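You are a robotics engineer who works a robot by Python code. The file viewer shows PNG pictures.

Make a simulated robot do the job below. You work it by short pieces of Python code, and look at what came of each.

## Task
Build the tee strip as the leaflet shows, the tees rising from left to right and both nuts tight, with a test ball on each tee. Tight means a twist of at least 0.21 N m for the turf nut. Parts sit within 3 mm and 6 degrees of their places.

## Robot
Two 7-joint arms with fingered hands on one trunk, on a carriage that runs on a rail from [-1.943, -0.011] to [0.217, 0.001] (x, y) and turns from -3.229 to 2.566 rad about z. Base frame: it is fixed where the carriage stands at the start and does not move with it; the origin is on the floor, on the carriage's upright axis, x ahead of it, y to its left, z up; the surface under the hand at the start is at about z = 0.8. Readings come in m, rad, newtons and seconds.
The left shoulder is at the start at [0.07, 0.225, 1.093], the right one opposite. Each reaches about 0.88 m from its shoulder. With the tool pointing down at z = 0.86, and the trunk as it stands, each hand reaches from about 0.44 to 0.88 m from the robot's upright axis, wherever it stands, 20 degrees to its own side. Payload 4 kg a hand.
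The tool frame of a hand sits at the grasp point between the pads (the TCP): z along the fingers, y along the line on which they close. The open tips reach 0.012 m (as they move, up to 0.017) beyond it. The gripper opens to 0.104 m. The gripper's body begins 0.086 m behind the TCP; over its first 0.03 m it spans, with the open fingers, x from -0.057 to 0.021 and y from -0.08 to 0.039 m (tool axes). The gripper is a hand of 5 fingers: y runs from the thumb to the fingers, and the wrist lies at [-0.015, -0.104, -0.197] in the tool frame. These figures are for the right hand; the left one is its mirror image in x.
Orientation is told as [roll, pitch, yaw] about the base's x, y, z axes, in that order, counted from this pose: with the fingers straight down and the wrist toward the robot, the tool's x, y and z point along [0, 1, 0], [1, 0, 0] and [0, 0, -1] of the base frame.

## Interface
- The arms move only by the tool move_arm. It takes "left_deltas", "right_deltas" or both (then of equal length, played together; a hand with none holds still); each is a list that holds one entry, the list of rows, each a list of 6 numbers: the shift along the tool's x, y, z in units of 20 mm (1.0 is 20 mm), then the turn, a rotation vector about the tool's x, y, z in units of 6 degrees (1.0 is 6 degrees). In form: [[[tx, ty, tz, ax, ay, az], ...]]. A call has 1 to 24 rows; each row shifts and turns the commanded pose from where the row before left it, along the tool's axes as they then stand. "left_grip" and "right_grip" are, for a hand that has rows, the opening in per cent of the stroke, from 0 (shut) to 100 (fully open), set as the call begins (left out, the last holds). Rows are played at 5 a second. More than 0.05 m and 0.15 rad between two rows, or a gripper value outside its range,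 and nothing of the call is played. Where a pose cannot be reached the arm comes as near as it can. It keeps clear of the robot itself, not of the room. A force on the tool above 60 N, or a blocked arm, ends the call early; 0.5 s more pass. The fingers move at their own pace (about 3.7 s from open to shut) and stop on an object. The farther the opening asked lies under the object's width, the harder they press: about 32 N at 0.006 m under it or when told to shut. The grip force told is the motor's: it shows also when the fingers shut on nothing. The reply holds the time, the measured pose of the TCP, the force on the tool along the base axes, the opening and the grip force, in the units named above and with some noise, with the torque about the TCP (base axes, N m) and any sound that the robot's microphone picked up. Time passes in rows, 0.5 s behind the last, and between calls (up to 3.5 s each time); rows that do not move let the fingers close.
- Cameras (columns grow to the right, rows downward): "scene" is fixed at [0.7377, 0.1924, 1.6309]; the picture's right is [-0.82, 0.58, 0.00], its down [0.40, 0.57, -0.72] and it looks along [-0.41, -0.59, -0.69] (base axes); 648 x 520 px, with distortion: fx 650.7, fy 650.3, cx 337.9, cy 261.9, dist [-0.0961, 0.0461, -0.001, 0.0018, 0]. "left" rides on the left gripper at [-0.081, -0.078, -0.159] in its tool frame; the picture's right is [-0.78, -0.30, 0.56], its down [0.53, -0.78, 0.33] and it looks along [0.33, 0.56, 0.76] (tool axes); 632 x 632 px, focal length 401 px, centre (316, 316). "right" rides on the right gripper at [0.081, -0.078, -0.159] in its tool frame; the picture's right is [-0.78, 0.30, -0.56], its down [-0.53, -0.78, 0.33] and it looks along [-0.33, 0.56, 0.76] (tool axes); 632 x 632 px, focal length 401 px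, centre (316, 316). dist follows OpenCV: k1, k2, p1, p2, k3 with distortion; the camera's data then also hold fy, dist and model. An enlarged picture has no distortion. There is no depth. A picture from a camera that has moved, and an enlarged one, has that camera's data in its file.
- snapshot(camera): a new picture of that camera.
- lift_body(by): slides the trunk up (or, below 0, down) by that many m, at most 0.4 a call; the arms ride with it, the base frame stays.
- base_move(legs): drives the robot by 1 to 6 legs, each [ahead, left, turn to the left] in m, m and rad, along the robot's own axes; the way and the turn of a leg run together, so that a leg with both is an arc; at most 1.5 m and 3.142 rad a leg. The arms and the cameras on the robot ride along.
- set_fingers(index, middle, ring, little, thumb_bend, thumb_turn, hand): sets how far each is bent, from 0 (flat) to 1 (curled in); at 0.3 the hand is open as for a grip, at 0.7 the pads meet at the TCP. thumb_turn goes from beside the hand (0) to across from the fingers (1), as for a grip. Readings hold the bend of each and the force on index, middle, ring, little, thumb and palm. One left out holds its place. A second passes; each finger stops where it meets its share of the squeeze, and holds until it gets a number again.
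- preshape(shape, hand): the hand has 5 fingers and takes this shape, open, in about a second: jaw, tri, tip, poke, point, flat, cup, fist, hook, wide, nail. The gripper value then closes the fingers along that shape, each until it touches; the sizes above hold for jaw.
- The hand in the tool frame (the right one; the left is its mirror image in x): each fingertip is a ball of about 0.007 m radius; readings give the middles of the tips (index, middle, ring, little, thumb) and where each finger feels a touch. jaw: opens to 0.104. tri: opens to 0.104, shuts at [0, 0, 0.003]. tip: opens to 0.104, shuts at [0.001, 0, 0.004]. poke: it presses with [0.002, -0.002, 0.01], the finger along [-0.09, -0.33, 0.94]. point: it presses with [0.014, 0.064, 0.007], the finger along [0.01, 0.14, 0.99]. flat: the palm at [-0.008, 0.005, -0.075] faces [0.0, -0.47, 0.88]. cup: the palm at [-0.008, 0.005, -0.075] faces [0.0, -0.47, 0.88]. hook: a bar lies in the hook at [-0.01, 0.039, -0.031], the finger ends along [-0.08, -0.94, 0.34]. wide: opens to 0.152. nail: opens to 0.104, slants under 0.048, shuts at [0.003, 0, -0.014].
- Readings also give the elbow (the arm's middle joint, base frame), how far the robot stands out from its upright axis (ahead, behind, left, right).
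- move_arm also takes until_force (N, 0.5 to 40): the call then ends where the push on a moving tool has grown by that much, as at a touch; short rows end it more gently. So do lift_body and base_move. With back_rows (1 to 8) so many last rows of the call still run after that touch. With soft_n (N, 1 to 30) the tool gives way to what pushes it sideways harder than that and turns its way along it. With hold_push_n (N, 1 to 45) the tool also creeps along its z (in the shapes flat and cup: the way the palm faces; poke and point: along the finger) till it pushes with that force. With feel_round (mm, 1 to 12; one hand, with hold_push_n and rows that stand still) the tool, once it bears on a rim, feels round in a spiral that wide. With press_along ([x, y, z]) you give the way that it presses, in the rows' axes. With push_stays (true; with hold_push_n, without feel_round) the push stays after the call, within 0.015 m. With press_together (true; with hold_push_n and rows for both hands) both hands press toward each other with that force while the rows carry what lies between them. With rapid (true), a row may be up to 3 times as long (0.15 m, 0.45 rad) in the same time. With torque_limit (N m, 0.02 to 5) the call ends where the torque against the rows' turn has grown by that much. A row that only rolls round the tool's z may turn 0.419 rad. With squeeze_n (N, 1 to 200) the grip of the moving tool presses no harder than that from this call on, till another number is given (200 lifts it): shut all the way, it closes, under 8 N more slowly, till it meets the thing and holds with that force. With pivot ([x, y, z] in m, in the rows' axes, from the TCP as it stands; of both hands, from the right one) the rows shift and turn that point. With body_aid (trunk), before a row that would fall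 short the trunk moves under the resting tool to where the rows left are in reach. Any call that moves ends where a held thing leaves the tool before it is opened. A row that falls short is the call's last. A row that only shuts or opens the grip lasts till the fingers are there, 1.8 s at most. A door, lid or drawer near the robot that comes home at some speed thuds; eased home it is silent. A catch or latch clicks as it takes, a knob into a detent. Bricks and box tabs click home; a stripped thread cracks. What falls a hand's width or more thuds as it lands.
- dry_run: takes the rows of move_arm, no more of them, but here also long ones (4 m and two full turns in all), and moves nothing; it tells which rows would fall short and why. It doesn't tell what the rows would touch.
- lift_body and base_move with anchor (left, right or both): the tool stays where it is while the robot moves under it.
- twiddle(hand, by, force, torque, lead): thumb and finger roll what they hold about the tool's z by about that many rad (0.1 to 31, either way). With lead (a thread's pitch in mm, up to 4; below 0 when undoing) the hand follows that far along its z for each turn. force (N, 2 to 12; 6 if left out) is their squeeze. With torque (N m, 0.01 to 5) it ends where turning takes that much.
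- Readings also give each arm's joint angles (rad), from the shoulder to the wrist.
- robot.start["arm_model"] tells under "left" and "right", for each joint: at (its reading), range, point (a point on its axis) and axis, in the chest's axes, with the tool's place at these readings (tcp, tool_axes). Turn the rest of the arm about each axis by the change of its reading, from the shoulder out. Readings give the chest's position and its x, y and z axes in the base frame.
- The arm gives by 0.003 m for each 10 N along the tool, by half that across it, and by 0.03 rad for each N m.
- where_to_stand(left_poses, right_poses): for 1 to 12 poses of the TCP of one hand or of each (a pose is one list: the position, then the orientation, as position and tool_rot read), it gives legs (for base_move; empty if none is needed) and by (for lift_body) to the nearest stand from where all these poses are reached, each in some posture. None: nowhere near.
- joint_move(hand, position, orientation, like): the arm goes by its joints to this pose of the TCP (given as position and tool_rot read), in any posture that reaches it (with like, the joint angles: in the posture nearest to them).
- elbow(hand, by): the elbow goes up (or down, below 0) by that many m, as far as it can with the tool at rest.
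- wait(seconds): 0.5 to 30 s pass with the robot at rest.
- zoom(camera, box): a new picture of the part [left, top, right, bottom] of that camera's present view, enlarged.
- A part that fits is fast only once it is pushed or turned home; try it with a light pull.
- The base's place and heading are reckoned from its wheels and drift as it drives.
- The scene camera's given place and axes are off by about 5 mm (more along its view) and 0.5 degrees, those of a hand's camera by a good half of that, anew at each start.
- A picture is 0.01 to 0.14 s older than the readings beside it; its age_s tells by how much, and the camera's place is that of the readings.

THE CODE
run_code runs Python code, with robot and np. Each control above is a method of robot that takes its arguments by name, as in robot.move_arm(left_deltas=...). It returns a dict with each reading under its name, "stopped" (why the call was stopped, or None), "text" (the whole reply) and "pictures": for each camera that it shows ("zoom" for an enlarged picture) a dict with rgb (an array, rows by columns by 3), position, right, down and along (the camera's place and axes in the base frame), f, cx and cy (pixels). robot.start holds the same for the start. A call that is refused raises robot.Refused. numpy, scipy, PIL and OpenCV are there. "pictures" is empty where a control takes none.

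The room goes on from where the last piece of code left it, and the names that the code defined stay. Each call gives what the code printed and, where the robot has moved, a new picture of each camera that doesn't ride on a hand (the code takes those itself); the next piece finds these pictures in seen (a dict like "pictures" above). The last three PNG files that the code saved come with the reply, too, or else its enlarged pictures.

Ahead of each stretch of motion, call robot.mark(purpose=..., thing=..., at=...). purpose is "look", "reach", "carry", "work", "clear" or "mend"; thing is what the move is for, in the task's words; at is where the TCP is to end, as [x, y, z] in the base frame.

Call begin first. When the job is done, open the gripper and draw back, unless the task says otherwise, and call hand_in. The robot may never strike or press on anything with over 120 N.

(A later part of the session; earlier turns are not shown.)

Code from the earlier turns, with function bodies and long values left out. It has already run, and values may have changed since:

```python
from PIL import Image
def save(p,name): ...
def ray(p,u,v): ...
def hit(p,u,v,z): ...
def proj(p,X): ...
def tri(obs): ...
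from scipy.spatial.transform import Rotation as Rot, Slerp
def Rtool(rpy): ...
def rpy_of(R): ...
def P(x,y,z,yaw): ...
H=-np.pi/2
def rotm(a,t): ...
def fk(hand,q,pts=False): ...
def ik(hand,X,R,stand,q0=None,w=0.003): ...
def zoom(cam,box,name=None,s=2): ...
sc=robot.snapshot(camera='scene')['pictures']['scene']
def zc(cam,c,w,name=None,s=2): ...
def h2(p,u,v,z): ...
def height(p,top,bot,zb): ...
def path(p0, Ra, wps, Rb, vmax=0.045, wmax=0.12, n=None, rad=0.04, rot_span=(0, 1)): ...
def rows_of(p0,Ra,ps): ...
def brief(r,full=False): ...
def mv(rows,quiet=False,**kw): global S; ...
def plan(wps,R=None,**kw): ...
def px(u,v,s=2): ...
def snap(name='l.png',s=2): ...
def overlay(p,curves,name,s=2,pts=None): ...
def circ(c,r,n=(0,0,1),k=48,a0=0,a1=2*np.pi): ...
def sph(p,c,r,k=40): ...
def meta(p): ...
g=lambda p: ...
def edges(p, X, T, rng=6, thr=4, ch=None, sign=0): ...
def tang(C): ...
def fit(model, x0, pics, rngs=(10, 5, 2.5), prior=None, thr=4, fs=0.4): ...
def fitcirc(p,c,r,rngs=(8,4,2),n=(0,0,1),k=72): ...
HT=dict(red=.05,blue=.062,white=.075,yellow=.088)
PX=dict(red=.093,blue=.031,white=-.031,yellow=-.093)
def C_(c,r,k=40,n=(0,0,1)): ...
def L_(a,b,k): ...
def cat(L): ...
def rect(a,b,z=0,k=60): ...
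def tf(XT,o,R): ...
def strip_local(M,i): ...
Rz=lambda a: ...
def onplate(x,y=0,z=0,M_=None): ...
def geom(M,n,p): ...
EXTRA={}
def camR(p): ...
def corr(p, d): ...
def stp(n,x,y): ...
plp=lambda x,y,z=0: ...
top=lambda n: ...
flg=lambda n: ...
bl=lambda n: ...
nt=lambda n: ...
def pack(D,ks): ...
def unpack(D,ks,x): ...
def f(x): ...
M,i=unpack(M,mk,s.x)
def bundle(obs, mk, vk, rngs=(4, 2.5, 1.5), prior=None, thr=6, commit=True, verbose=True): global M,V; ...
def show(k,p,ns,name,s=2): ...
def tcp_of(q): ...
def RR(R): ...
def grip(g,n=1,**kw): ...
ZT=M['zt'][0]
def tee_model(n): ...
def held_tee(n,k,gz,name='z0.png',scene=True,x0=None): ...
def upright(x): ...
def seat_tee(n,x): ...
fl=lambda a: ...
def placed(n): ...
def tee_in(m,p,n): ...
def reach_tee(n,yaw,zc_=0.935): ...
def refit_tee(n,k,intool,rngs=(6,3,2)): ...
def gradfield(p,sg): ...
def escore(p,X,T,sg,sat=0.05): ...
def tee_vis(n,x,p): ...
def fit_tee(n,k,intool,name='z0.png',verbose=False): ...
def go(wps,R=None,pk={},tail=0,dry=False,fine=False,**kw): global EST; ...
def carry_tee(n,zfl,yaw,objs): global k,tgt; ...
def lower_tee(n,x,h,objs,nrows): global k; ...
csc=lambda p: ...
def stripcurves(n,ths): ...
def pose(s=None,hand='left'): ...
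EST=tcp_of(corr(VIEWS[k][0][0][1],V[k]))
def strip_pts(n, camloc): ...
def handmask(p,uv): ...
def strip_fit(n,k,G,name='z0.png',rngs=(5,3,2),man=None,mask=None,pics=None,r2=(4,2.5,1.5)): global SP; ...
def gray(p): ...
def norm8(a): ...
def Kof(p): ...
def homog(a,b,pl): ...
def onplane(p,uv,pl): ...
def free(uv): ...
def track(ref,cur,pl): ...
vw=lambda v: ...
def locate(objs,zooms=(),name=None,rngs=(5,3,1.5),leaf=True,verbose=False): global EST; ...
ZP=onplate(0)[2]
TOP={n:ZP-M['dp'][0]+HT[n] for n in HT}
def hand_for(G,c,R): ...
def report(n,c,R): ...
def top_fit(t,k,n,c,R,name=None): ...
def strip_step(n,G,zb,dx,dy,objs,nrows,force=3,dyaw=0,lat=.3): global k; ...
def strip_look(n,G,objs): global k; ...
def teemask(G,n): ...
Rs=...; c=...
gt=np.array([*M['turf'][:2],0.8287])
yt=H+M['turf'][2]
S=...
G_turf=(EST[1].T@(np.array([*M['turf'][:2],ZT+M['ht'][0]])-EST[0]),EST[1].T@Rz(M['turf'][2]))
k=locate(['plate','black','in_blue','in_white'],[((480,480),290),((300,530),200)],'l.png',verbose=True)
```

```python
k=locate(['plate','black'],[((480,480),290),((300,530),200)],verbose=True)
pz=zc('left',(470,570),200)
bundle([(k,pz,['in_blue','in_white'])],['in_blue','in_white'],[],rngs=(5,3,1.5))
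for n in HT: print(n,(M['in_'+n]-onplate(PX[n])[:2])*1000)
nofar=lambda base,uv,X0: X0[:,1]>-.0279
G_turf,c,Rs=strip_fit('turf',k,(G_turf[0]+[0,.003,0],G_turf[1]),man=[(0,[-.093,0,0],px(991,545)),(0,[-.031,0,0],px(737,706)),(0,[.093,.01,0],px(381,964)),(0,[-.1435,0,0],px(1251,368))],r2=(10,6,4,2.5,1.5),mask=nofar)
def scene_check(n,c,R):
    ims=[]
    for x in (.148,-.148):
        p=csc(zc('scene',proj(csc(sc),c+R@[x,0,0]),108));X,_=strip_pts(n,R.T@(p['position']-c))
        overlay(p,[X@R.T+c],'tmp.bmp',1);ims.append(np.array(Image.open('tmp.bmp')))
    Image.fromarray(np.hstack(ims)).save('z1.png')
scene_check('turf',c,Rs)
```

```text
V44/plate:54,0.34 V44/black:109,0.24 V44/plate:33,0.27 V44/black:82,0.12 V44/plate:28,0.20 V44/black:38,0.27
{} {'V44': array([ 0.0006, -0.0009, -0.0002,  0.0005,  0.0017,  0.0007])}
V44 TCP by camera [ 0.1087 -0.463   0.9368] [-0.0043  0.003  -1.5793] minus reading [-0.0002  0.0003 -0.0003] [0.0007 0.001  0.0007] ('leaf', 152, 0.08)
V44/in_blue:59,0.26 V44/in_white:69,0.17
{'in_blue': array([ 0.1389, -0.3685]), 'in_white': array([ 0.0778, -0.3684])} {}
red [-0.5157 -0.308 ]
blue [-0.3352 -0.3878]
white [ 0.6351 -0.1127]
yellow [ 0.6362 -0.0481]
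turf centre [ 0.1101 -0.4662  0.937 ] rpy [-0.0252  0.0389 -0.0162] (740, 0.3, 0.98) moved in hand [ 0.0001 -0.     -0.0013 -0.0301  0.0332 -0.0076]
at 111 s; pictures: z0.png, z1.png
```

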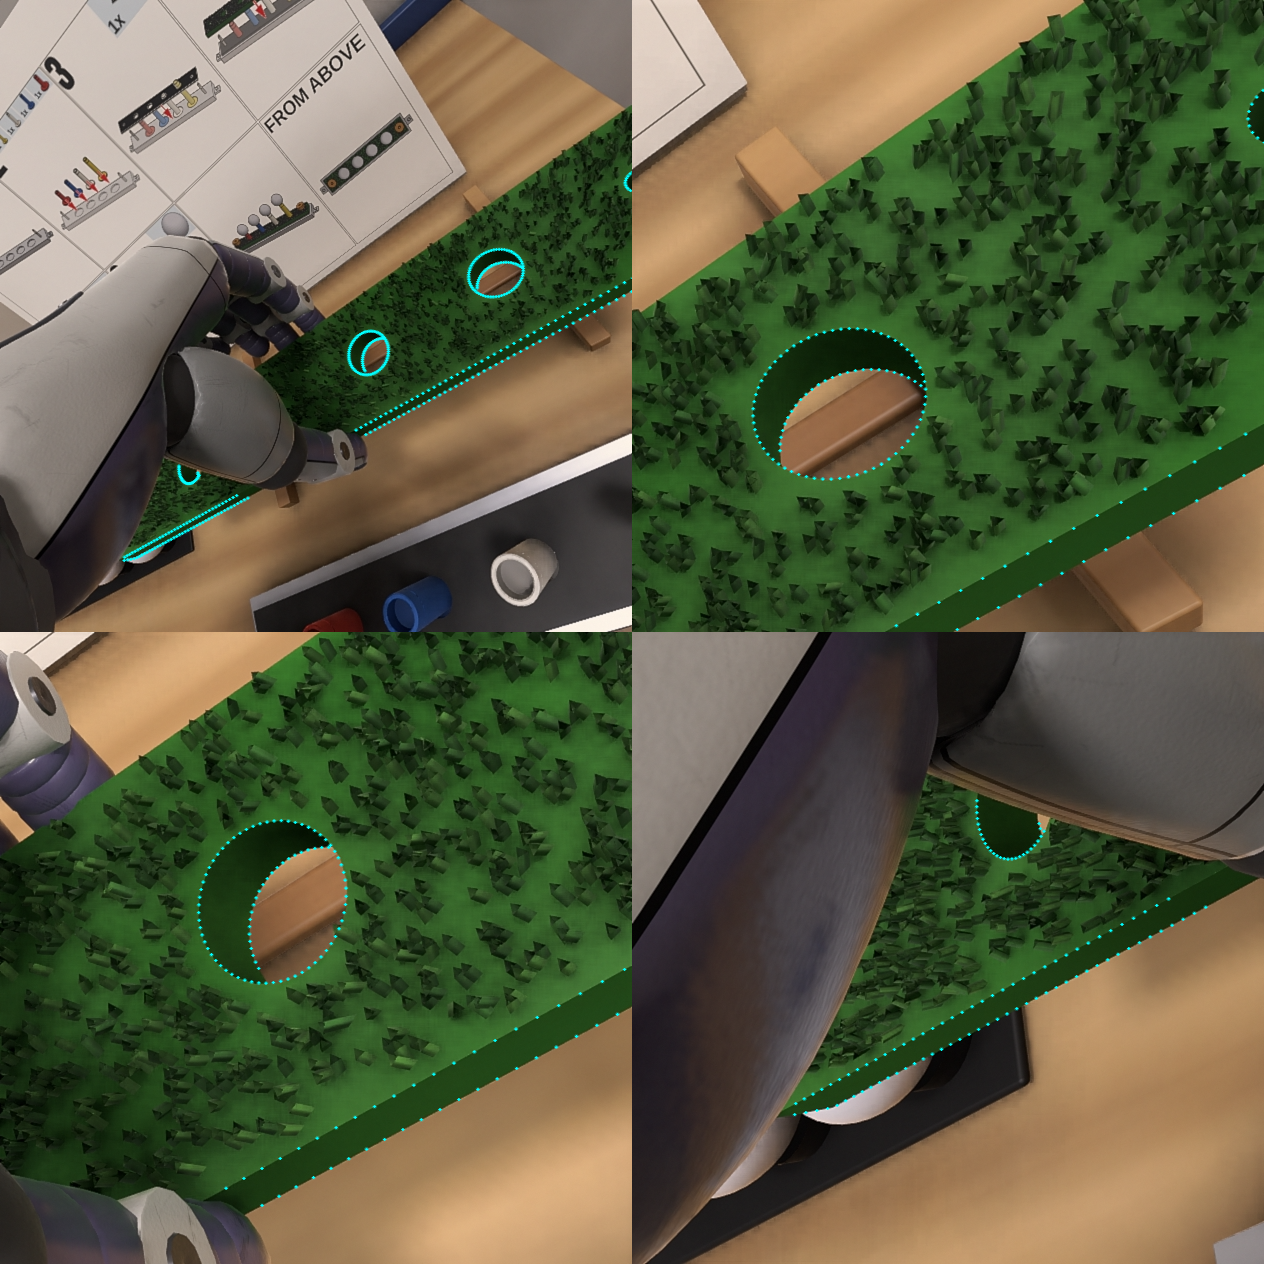

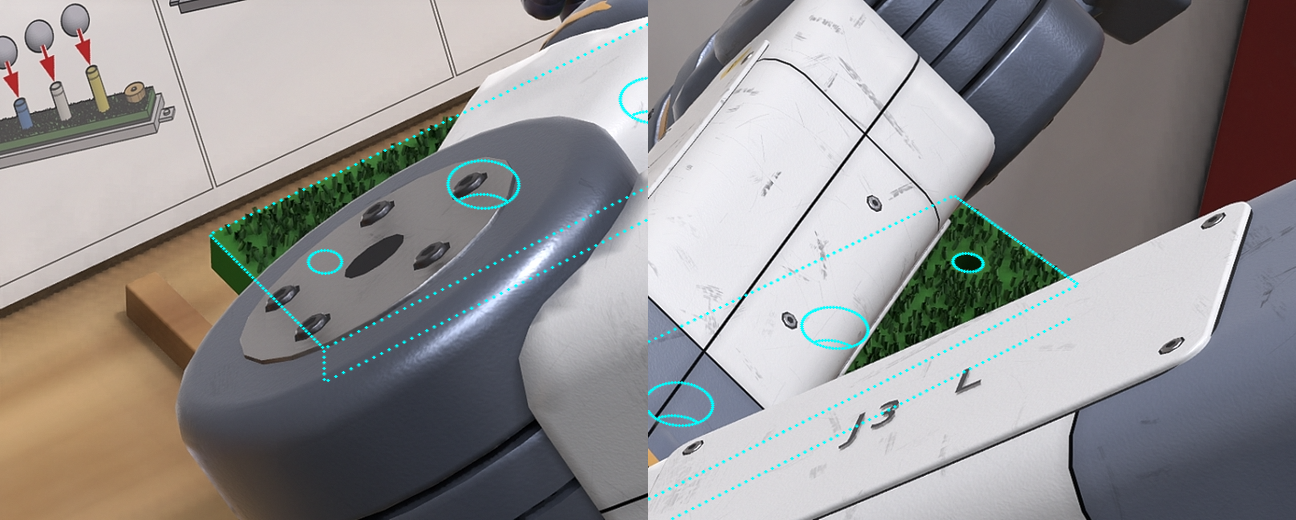

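```python
def strip_look(n,G,objs):
    global k
    k=locate(objs,[((480,430),290),((260,530),200)])
    tm=teemask(G,n)
    G,c,R=strip_fit(n,k,G,mask=lambda b,uv,X:tm(b,uv,X)&nofar(b,uv,X),r2=(6,4,2.5,1.5));report(n,c,R);return G,c,R
def near(m,p):
    a,b=m['pl'];X,T=cat([L_([-a,b,0],[a,b,0],100),L_([a,0.01,0],[a,b,0],20),L_([-a,0.01,0],[-a,b,0],20)]);return tf((X,T),onplate(0,0,0,m),Rz(m['plate'][2]))
def nearb(m,p):
    a,b=m['sl'];X,T=cat([L_([-a,b,-.005],[a,b,-.005],100),L_([a,0.01,0],[a,b,0],14)]);return tf((X,T),[*m['black'][:2],ZP+.005],Rz(m['black'][2]))
EXTRA['near']=near;EXTRA['nearb']=nearb
p1,Rh=hand_for(G_turf,onplate(0.0003,-.0001,TOP['yellow']-ZP+.013+.005),Rz(M['plate'][2]))
go([[*p1[:2],.936],p1],Rh,dict(vmax=.02,rad=.01,rot_span=(0,.7)),fine=True)
G_turf,c,Rs=strip_look('turf',G_turf,['near','nearb'])
top_fit('yellow',k,'turf',c,Rs,'z1.png');
```

```text
t 113.5 stop: None pos [0.1096, -0.3647, 0.9182] rot [0.039, 0.024, -1.57] F [1.2, -0.1, -1.1] T [-0.01, 0.03, -0.01] w 0.0516 gf 8.3 ff [4.7, 4.1, 0.1, 0.0, 8.9, 0.0]
    ['left_touch: [[-0.0061, 0.0324, 0.0048], [0.0123, 0.0322, 0.0056], -, -, [0.0, -0.0233, 0.0055]]', "left joints allow a turn about the tool's z of: [4.363, -1.047]"]
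V45 TCP by camera [ 0.108  -0.3641  0.9198] [ 0.0393  0.025  -1.5702] minus reading [-0.0006  0.     -0.001 ] [ 0.0003  0.001  -0.0002] ('leaf', 196, 0.05)
turf centre [ 0.1094 -0.3672  0.92  ] rpy [-0.0029 -0.0023 -0.0074] (733, 0.29, 0.97) moved in hand [ 0.      0.      0.     -0.0001  0.0022 -0.0001]
[('red', [1.8, 0.3, 42.8]), ('blue', [1.6, 1.0, 30.7]), ('white', [0.6, 1.3, 17.5]), ('yellow', [0.6, 1.9, 4.4]), (0.148, [1.2, -0.5, 48.8]), (-0.148, [1.3, 2.4, 48.2])]
yellow top seen off by mm [0.1371 0.1922] (49, 0.12, 1.0)
at 114 s; pictures: scene, z0.png, z1.png
```

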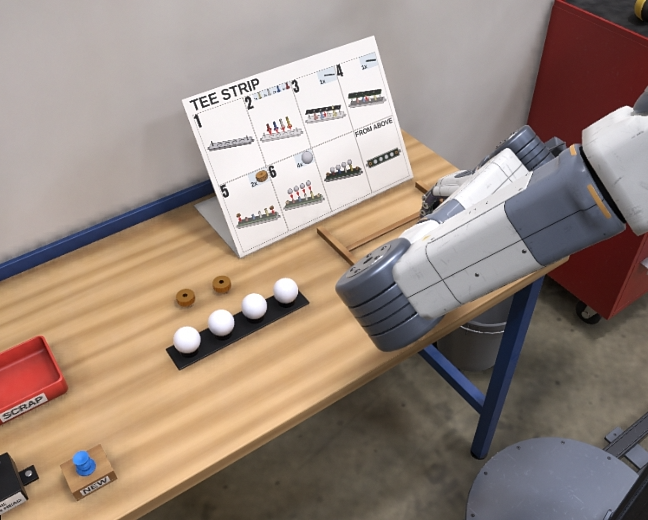

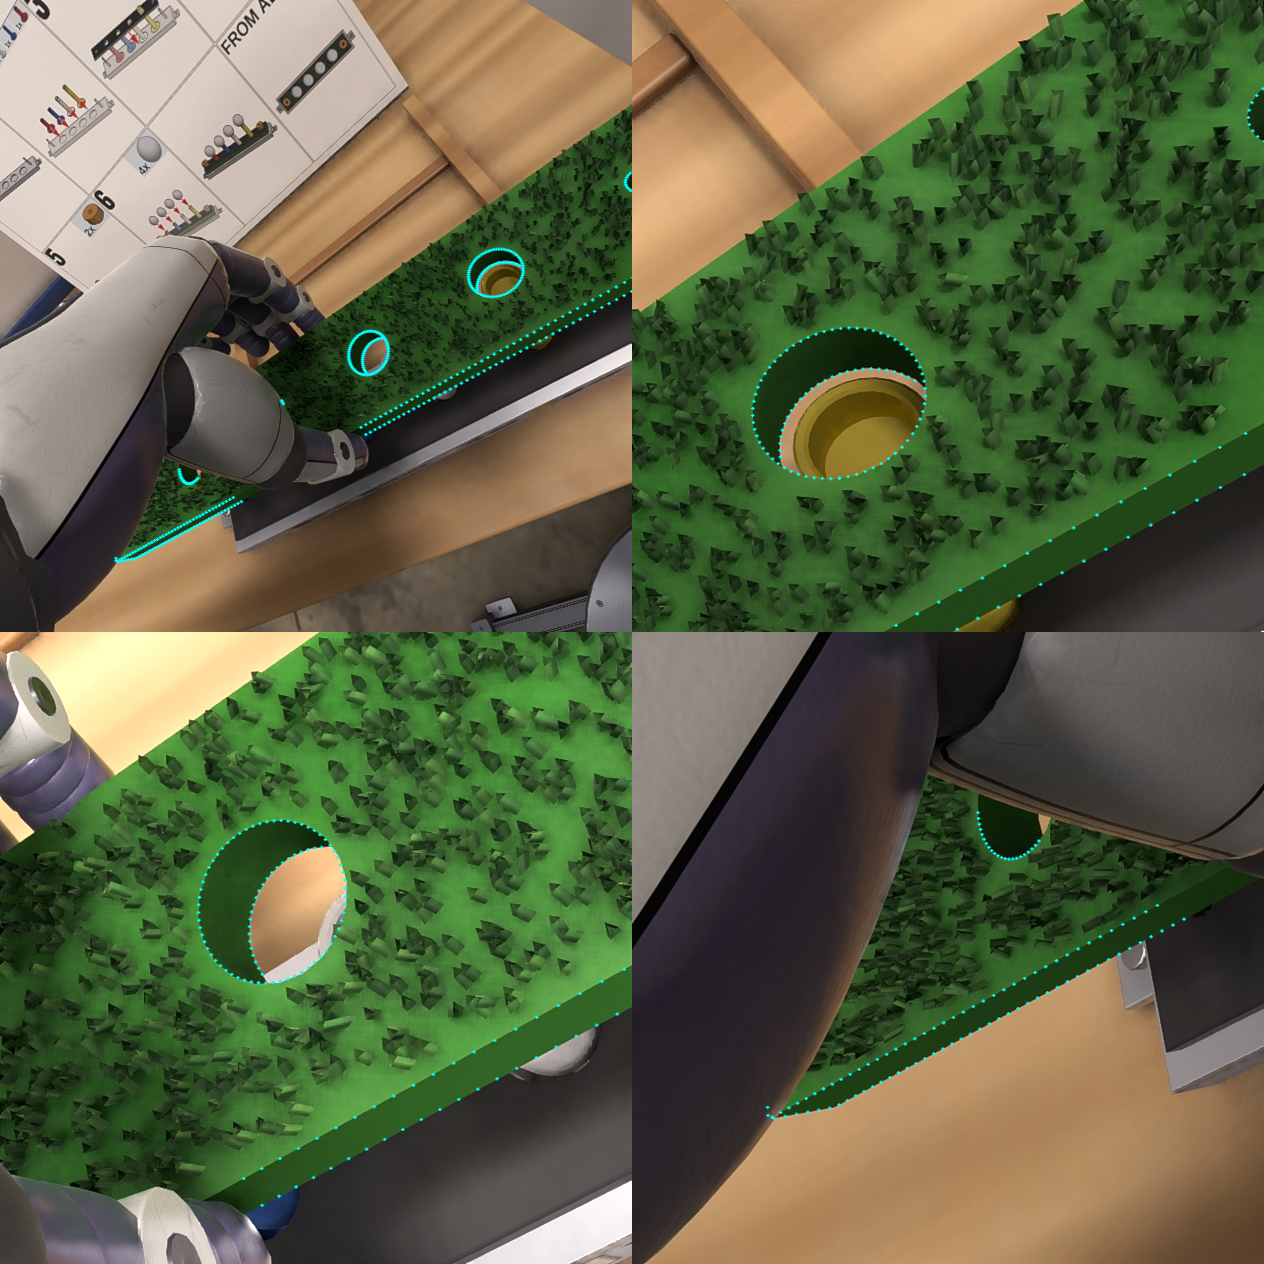

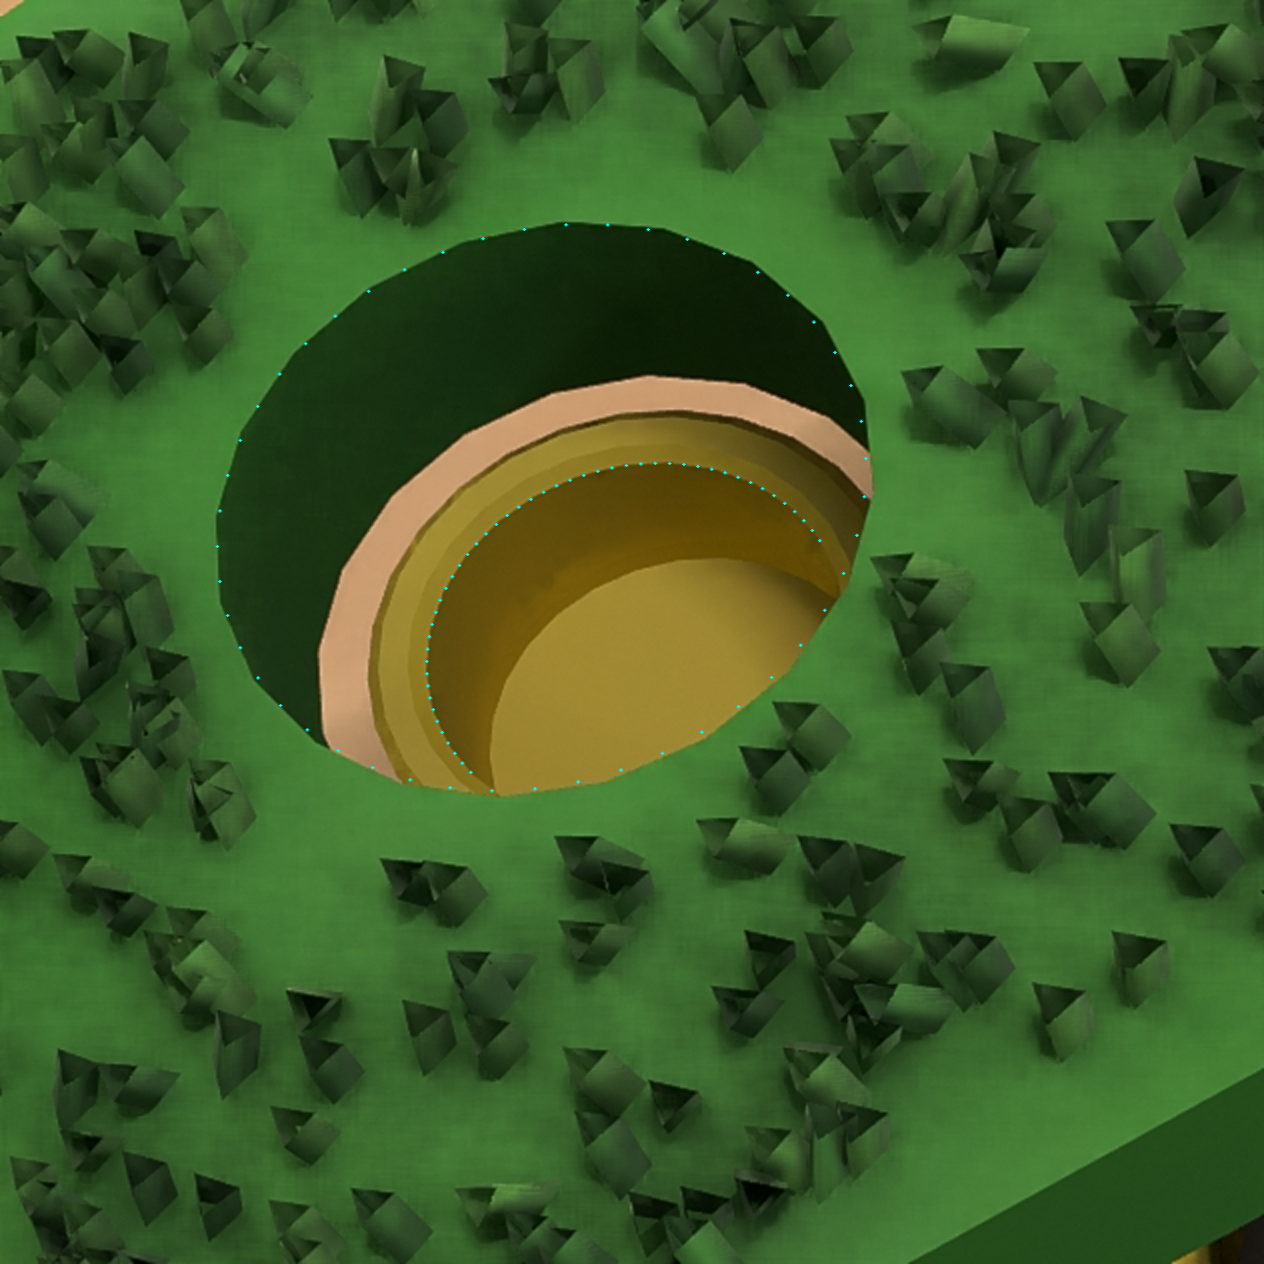

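```python
p1,Rh=hand_for(G_turf,onplate(0.0004,-.0001,TOP['yellow']-ZP+.013+.0013),Rz(M['plate'][2]-.0005))
go([p1],Rh,dict(n=3),until_force=3);print('aim',p1,rpy_of(Rh))
G_turf,c,Rs=strip_look('turf',G_turf,['near','nearb'])
top_fit('yellow',k,'turf',c,Rs,'z1.png');
```

```text
t 114.4 stop: None pos [0.1083, -0.3673, 0.9147] rot [0.039, 0.026, -1.56] F [0.2, 0.3, -0.5] T [0.0, 0.01, -0.01] w 0.0516 gf 9.0 ff [4.7, 4.2, 0.1, 0.0, 8.8, 0.0]
    ['left_touch: [[-0.007, 0.0322, 0.0047], [0.0126, 0.032, 0.0055], -, -, [-0.0014, -0.0246, 0.0056]]', "left joints allow a turn about the tool's z of: [4.363, -1.047]"]
aim [ 0.1072 -0.3651  0.9165] [ 0.037  0.028 -1.561]
V46 TCP by camera [ 0.1075 -0.3654  0.9164] [ 0.0394  0.0259 -1.5607] minus reading [ 0.0002  0.0013 -0.0009] [ 0.0004 -0.0001 -0.0007] ('leaf', 197, 0.05)
turf centre [ 0.1089 -0.3686  0.9166] rpy [-0.0022 -0.0026  0.002 ] (731, 0.31, 0.98) moved in hand [-0.     -0.     -0.     -0.0002 -0.0002  0.0001]
[('red', [1.2, -0.1, 39.4]), ('blue', [1.1, -0.0, 27.3]), ('white', [0.1, -0.3, 14.1]), ('yellow', [0.1, -0.3, 0.9]), (0.148, [0.7, -0.5, 45.5]), (-0.148, [0.7, -0.4, 44.7])]
yellow top seen off by mm [0.1135 0.1703] (45, 0.14, 1.0)
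at 114 s; pictures: scene, z0.png, z1.png
```

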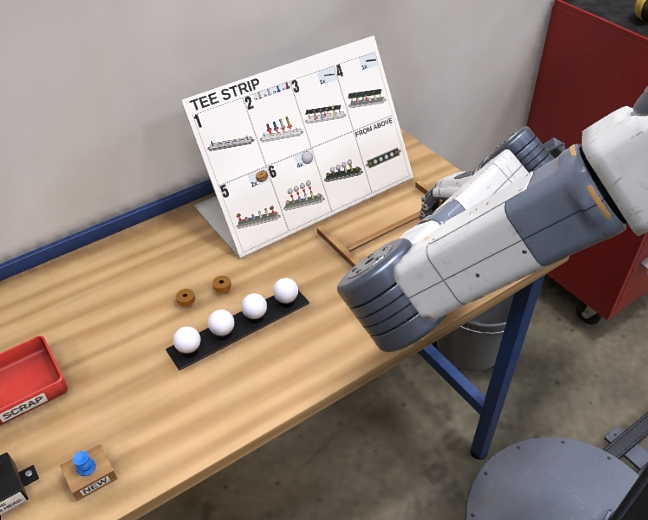

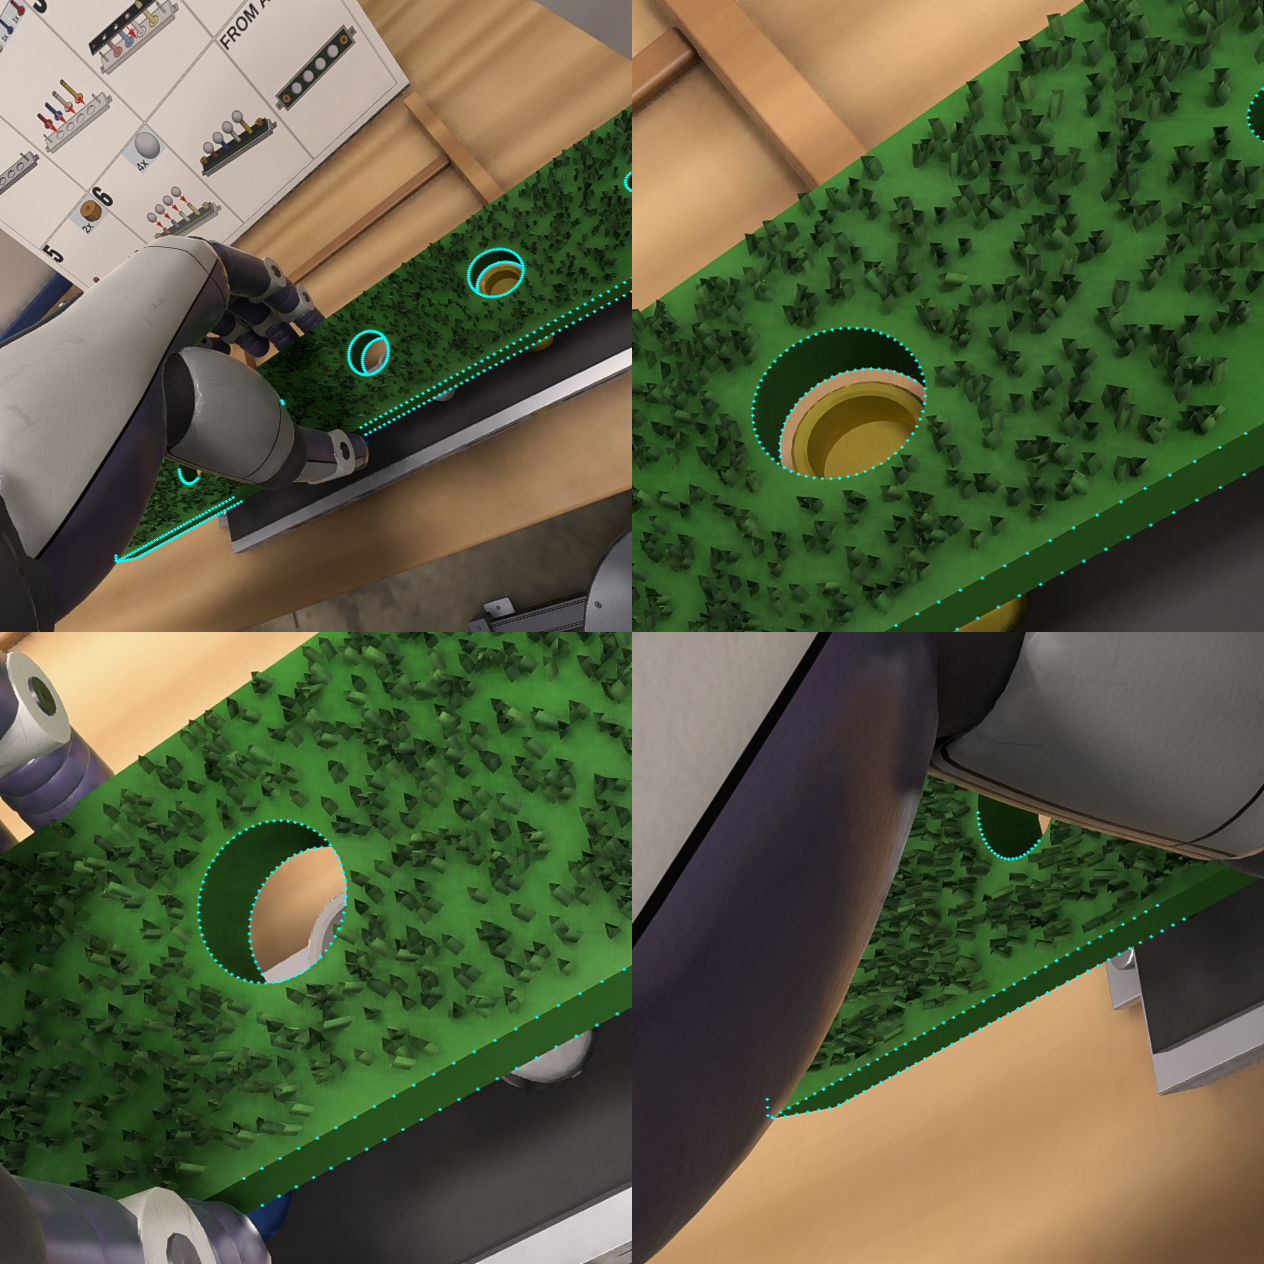

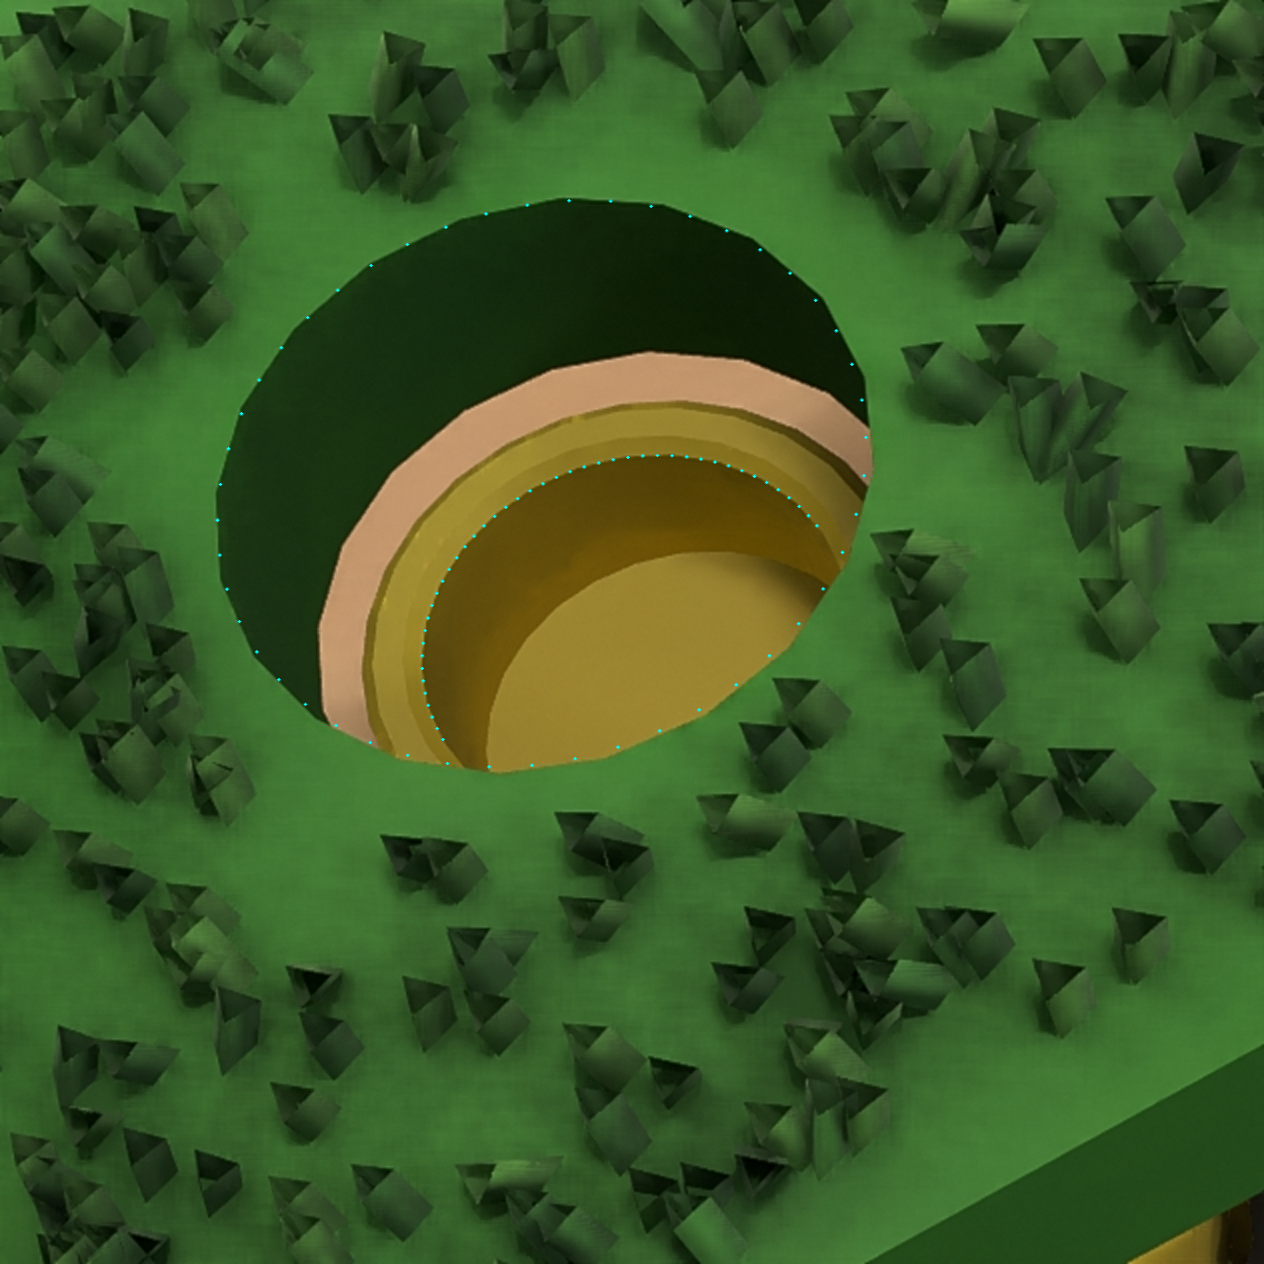

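```python
p=EST[0]
go([p+[0,.0002,-.002],p+[-.0001,.0001,-.017],p+[-.0006,0,-.0255]],None,dict(n=9,rad=.001),until_force=3)
G_turf,c,Rs=strip_look('turf',G_turf,['near','nearb'])
```

```text
t 116.5 stop: None pos [0.1075, -0.365, 0.8884] rot [0.037, 0.026, -1.552] F [0.3, -0.4, -1.3] T [0.04, 0.02, 0.01] w 0.0516 gf 8.6 ff [4.6, 4.1, 0.0, 0.0, 8.9, 0.1]
    ['left_touch: [[-0.0073, 0.0316, 0.0043], [0.0125, 0.0315, 0.0061], -, -, [-0.0008, -0.0246, 0.0063]]', "left joints allow a turn about the tool's z of: [1.222, -0.873]"]
V47 TCP by camera [ 0.1061 -0.3649  0.8911] [ 0.038   0.0266 -1.5532] minus reading [-0.0004 -0.0005  0.0001] [ 0.001   0.0006 -0.0012] ('leaf', 208, 0.05)
turf centre [ 0.1079 -0.3679  0.8915] rpy [0.0017 0.0089 0.0073] (437, 0.32, 0.94) moved in hand [ 0.0004  0.0001  0.0002  0.0032  0.0101 -0.0023]
[('red', [0.1, 1.0, 13.2]), ('blue', [-0.1, 0.8, 1.8]), ('white', [-1.0, 0.2, -10.7]), ('yellow', [-1.0, -0.1, -23.1]), (0.148, [-0.4, 1.0, 18.6]), (-0.148, [-0.4, -0.5, 21.3])]
at 116 s; pictures: scene, z0.png
```

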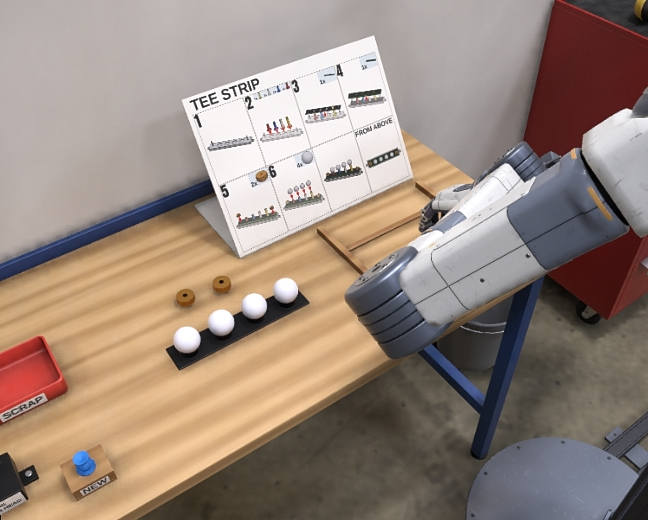

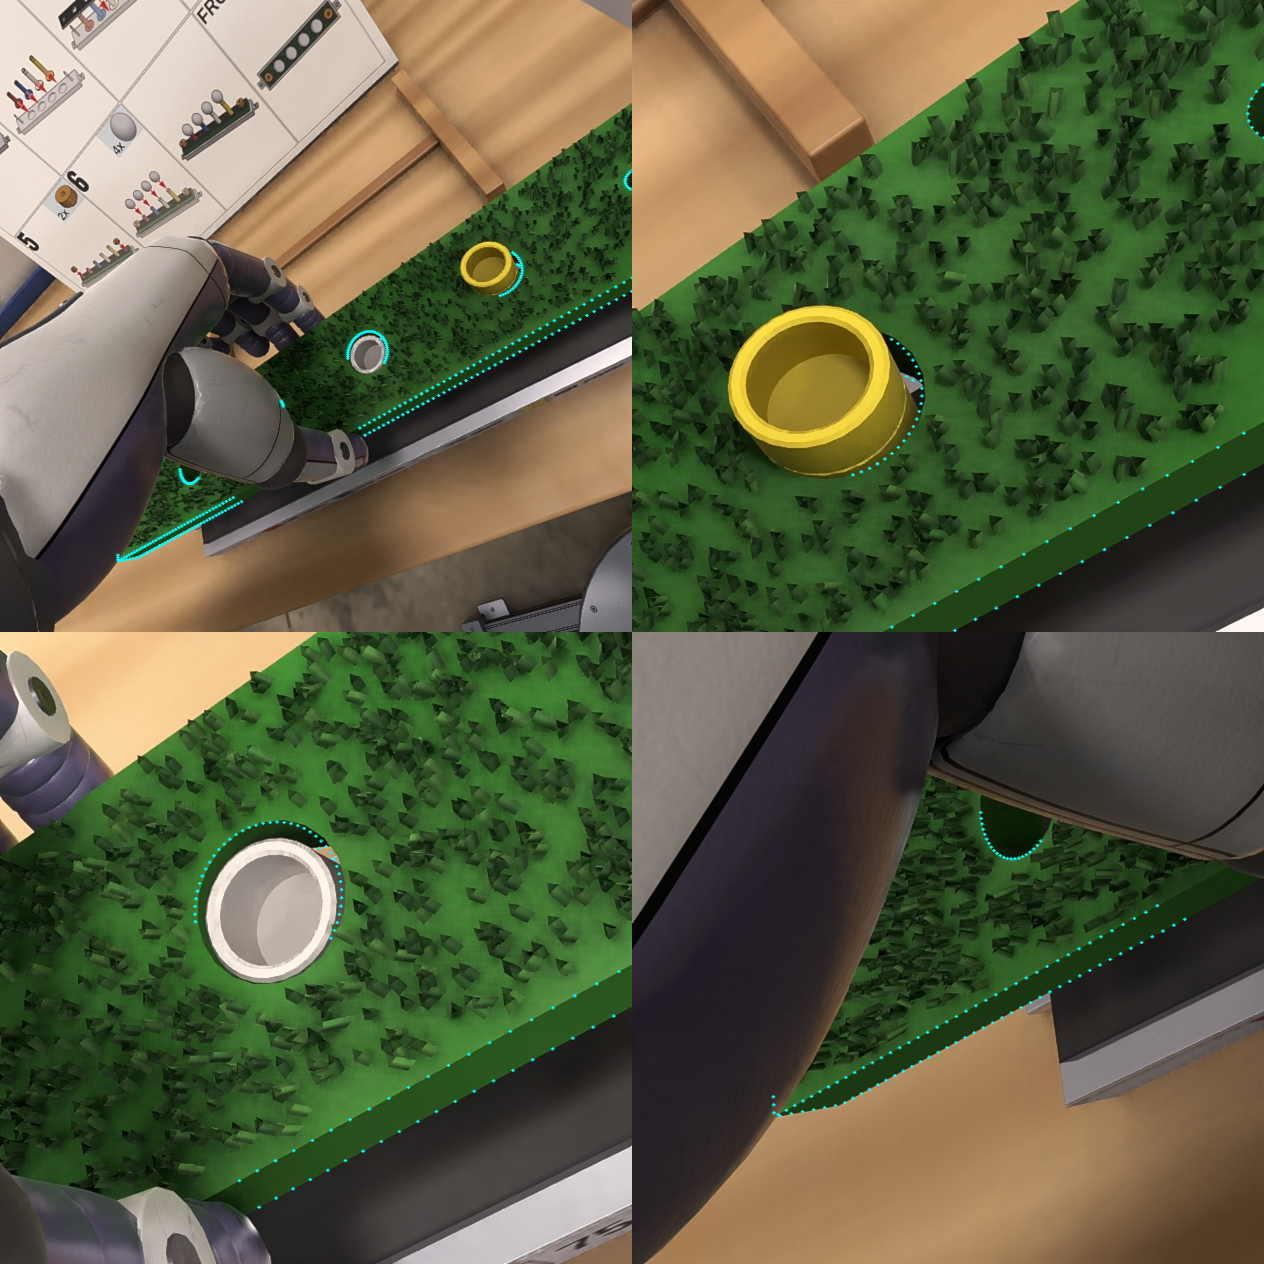

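```python
p=EST[0]
go([p+[.0008,-.0005,-.001]],Rot.from_rotvec([0,-.0085,-.006]).as_matrix()@EST[1],dict(n=1),until_force=3)
G_turf,c,Rs=strip_look('turf',G_turf,['near','nearb'])
```

```text
t 117.2 stop: None pos [0.1077, -0.3674, 0.8871] rot [0.051, 0.03, -1.562] F [-0.1, -0.1, -1.1] T [-0.02, 0.01, -0.01] w 0.0516 gf 9.1 ff [4.7, 4.2, 0.0, 0.0, 8.8, 0.0]
    ['left_touch: [[-0.0072, 0.0323, 0.0051], [0.0122, 0.0318, 0.0064], -, -, [-0.0006, -0.0242, 0.0061]]', "left joints allow a turn about the tool's z of: [1.222, -0.873]"]
V48 TCP by camera [ 0.1076 -0.3659  0.8901] [ 0.0479  0.0304 -1.5617] minus reading [0.0009 0.0009 0.0004] [-0.0031  0.0004  0.0003] ('leaf', 204, 0.05)
turf centre [ 0.1091 -0.3691  0.8902] rpy [ 0.0052 -0.0063  0.0004] (482, 0.29, 0.96) moved in hand [-0.0003 -0.0001 -0.0003 -0.0004 -0.0054  0.0019]
[('red', [1.5, -0.7, 13.4]), ('blue', [1.3, -0.5, 1.0]), ('white', [0.3, -0.6, -12.4]), ('yellow', [0.3, -0.6, -25.8]), (0.148, [1.0, -1.1, 19.6]), (-0.148, [1.0, -0.5, 17.8])]
at 117 s; pictures: scene, z0.png
```

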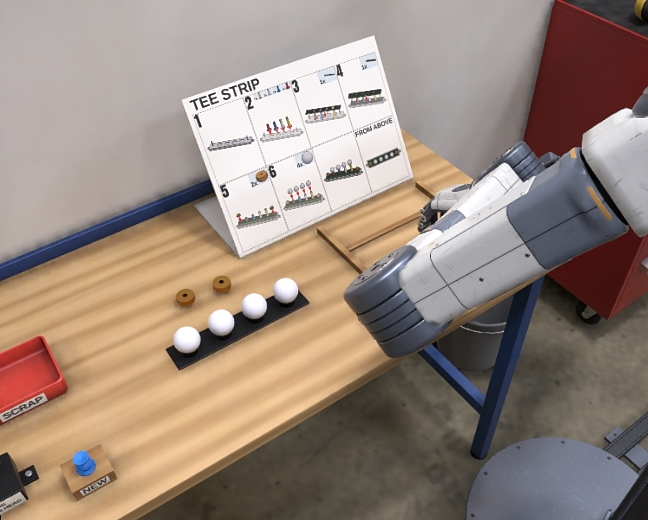

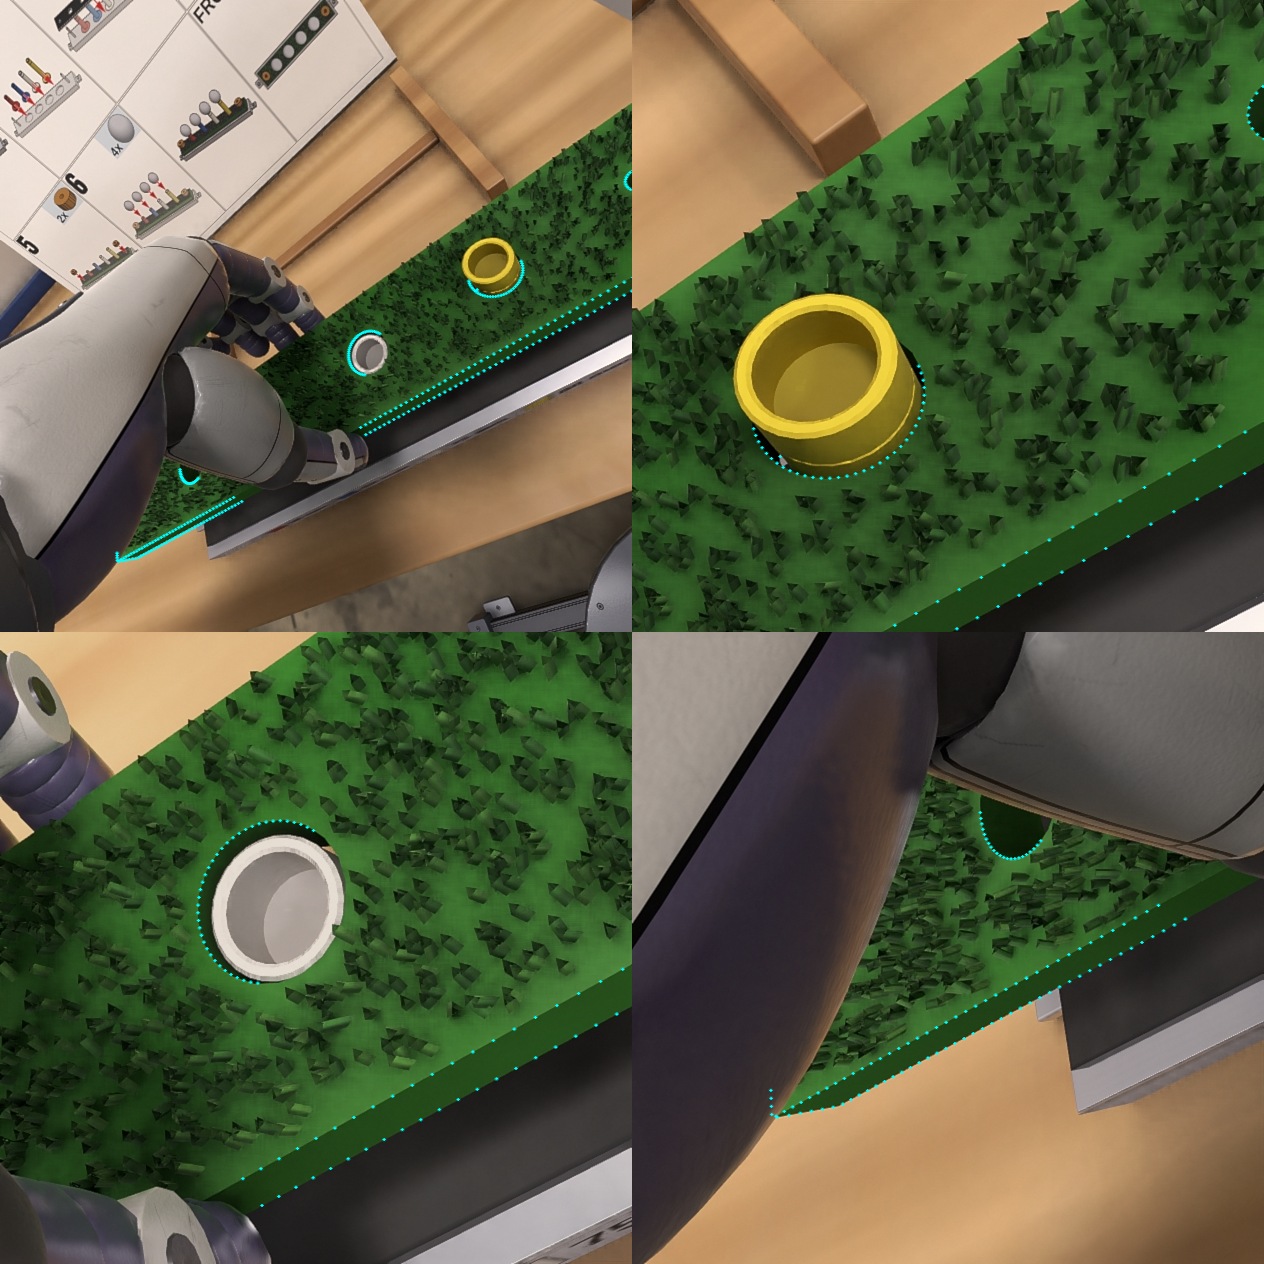

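```python
p=EST[0];d=np.array([-.0010,.0006,0]);dz=c[2]-(ZP+.018)
ps=[(p+d,EST[1])]+[(p+d+[0,0,-z],EST[1]) for z in np.r_[.001,.003,np.linspace(.006,dz+.0015,16)]]
mv(rows_of(p,EST[1],ps),until_force=4);EST=pose()
G_turf,c,Rs=strip_look('turf',G_turf,['near']);print('above seat',c[2]-(ZP+.018))
```

```text
t 120.9 stop: stopped in row 16 (left hand): the force on the tool changed by as much as was asked; the commanded pose now lies on the row's line, as far along as the tool got pos [0.1072, -0.3659, 0.8514] rot [0.051, 0.028, -1.562] F [-0.1, -0.3, 0.2] T [-0.03, 0.04, 0.02] w 0.0516 gf 8.7 ff [4.8, 4.2, 0.0, 0.0, 8.8, 0.0]
    ['left_touch: [[-0.0067, 0.0316, 0.0052], [0.0112, 0.0319, 0.0066], -, -, [-0.0006, -0.0238, 0.0055]]', "left joints allow a turn about the tool's z of: [1.222, -1.222]", "stopped in row 16 (left hand): the force on the tool changed by as much as was asked; the commanded pose now lies on the row's line, as far along as the tool got"]
V49 TCP by camera [ 0.1056 -0.365   0.853 ] [ 0.051   0.0283 -1.5612] minus reading [-0.0006  0.0003 -0.001 ] [-0.      0.0003  0.0008] ('leaf', 172, 0.04)
turf centre [ 0.1074 -0.3682  0.8533] rpy [ 0.0045  0.0014 -0.0043] (481, 0.35, 0.96) moved in hand [ 0.0003  0.0001  0.0002  0.0013  0.0108 -0.0051]
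[('red', [-0.3, -0.2, -24.2]), ('blue', [-0.5, 0.3, -36.1]), ('white', [-1.5, 0.4, -49.1]), ('yellow', [-1.5, 0.7, -62.0]), (0.148, [-0.8, -0.9, -18.4]), (-0.148, [-0.8, 1.1, -18.0])]
above seat 0.016180607123941315
at 121 s; pictures: scene, z0.png
```

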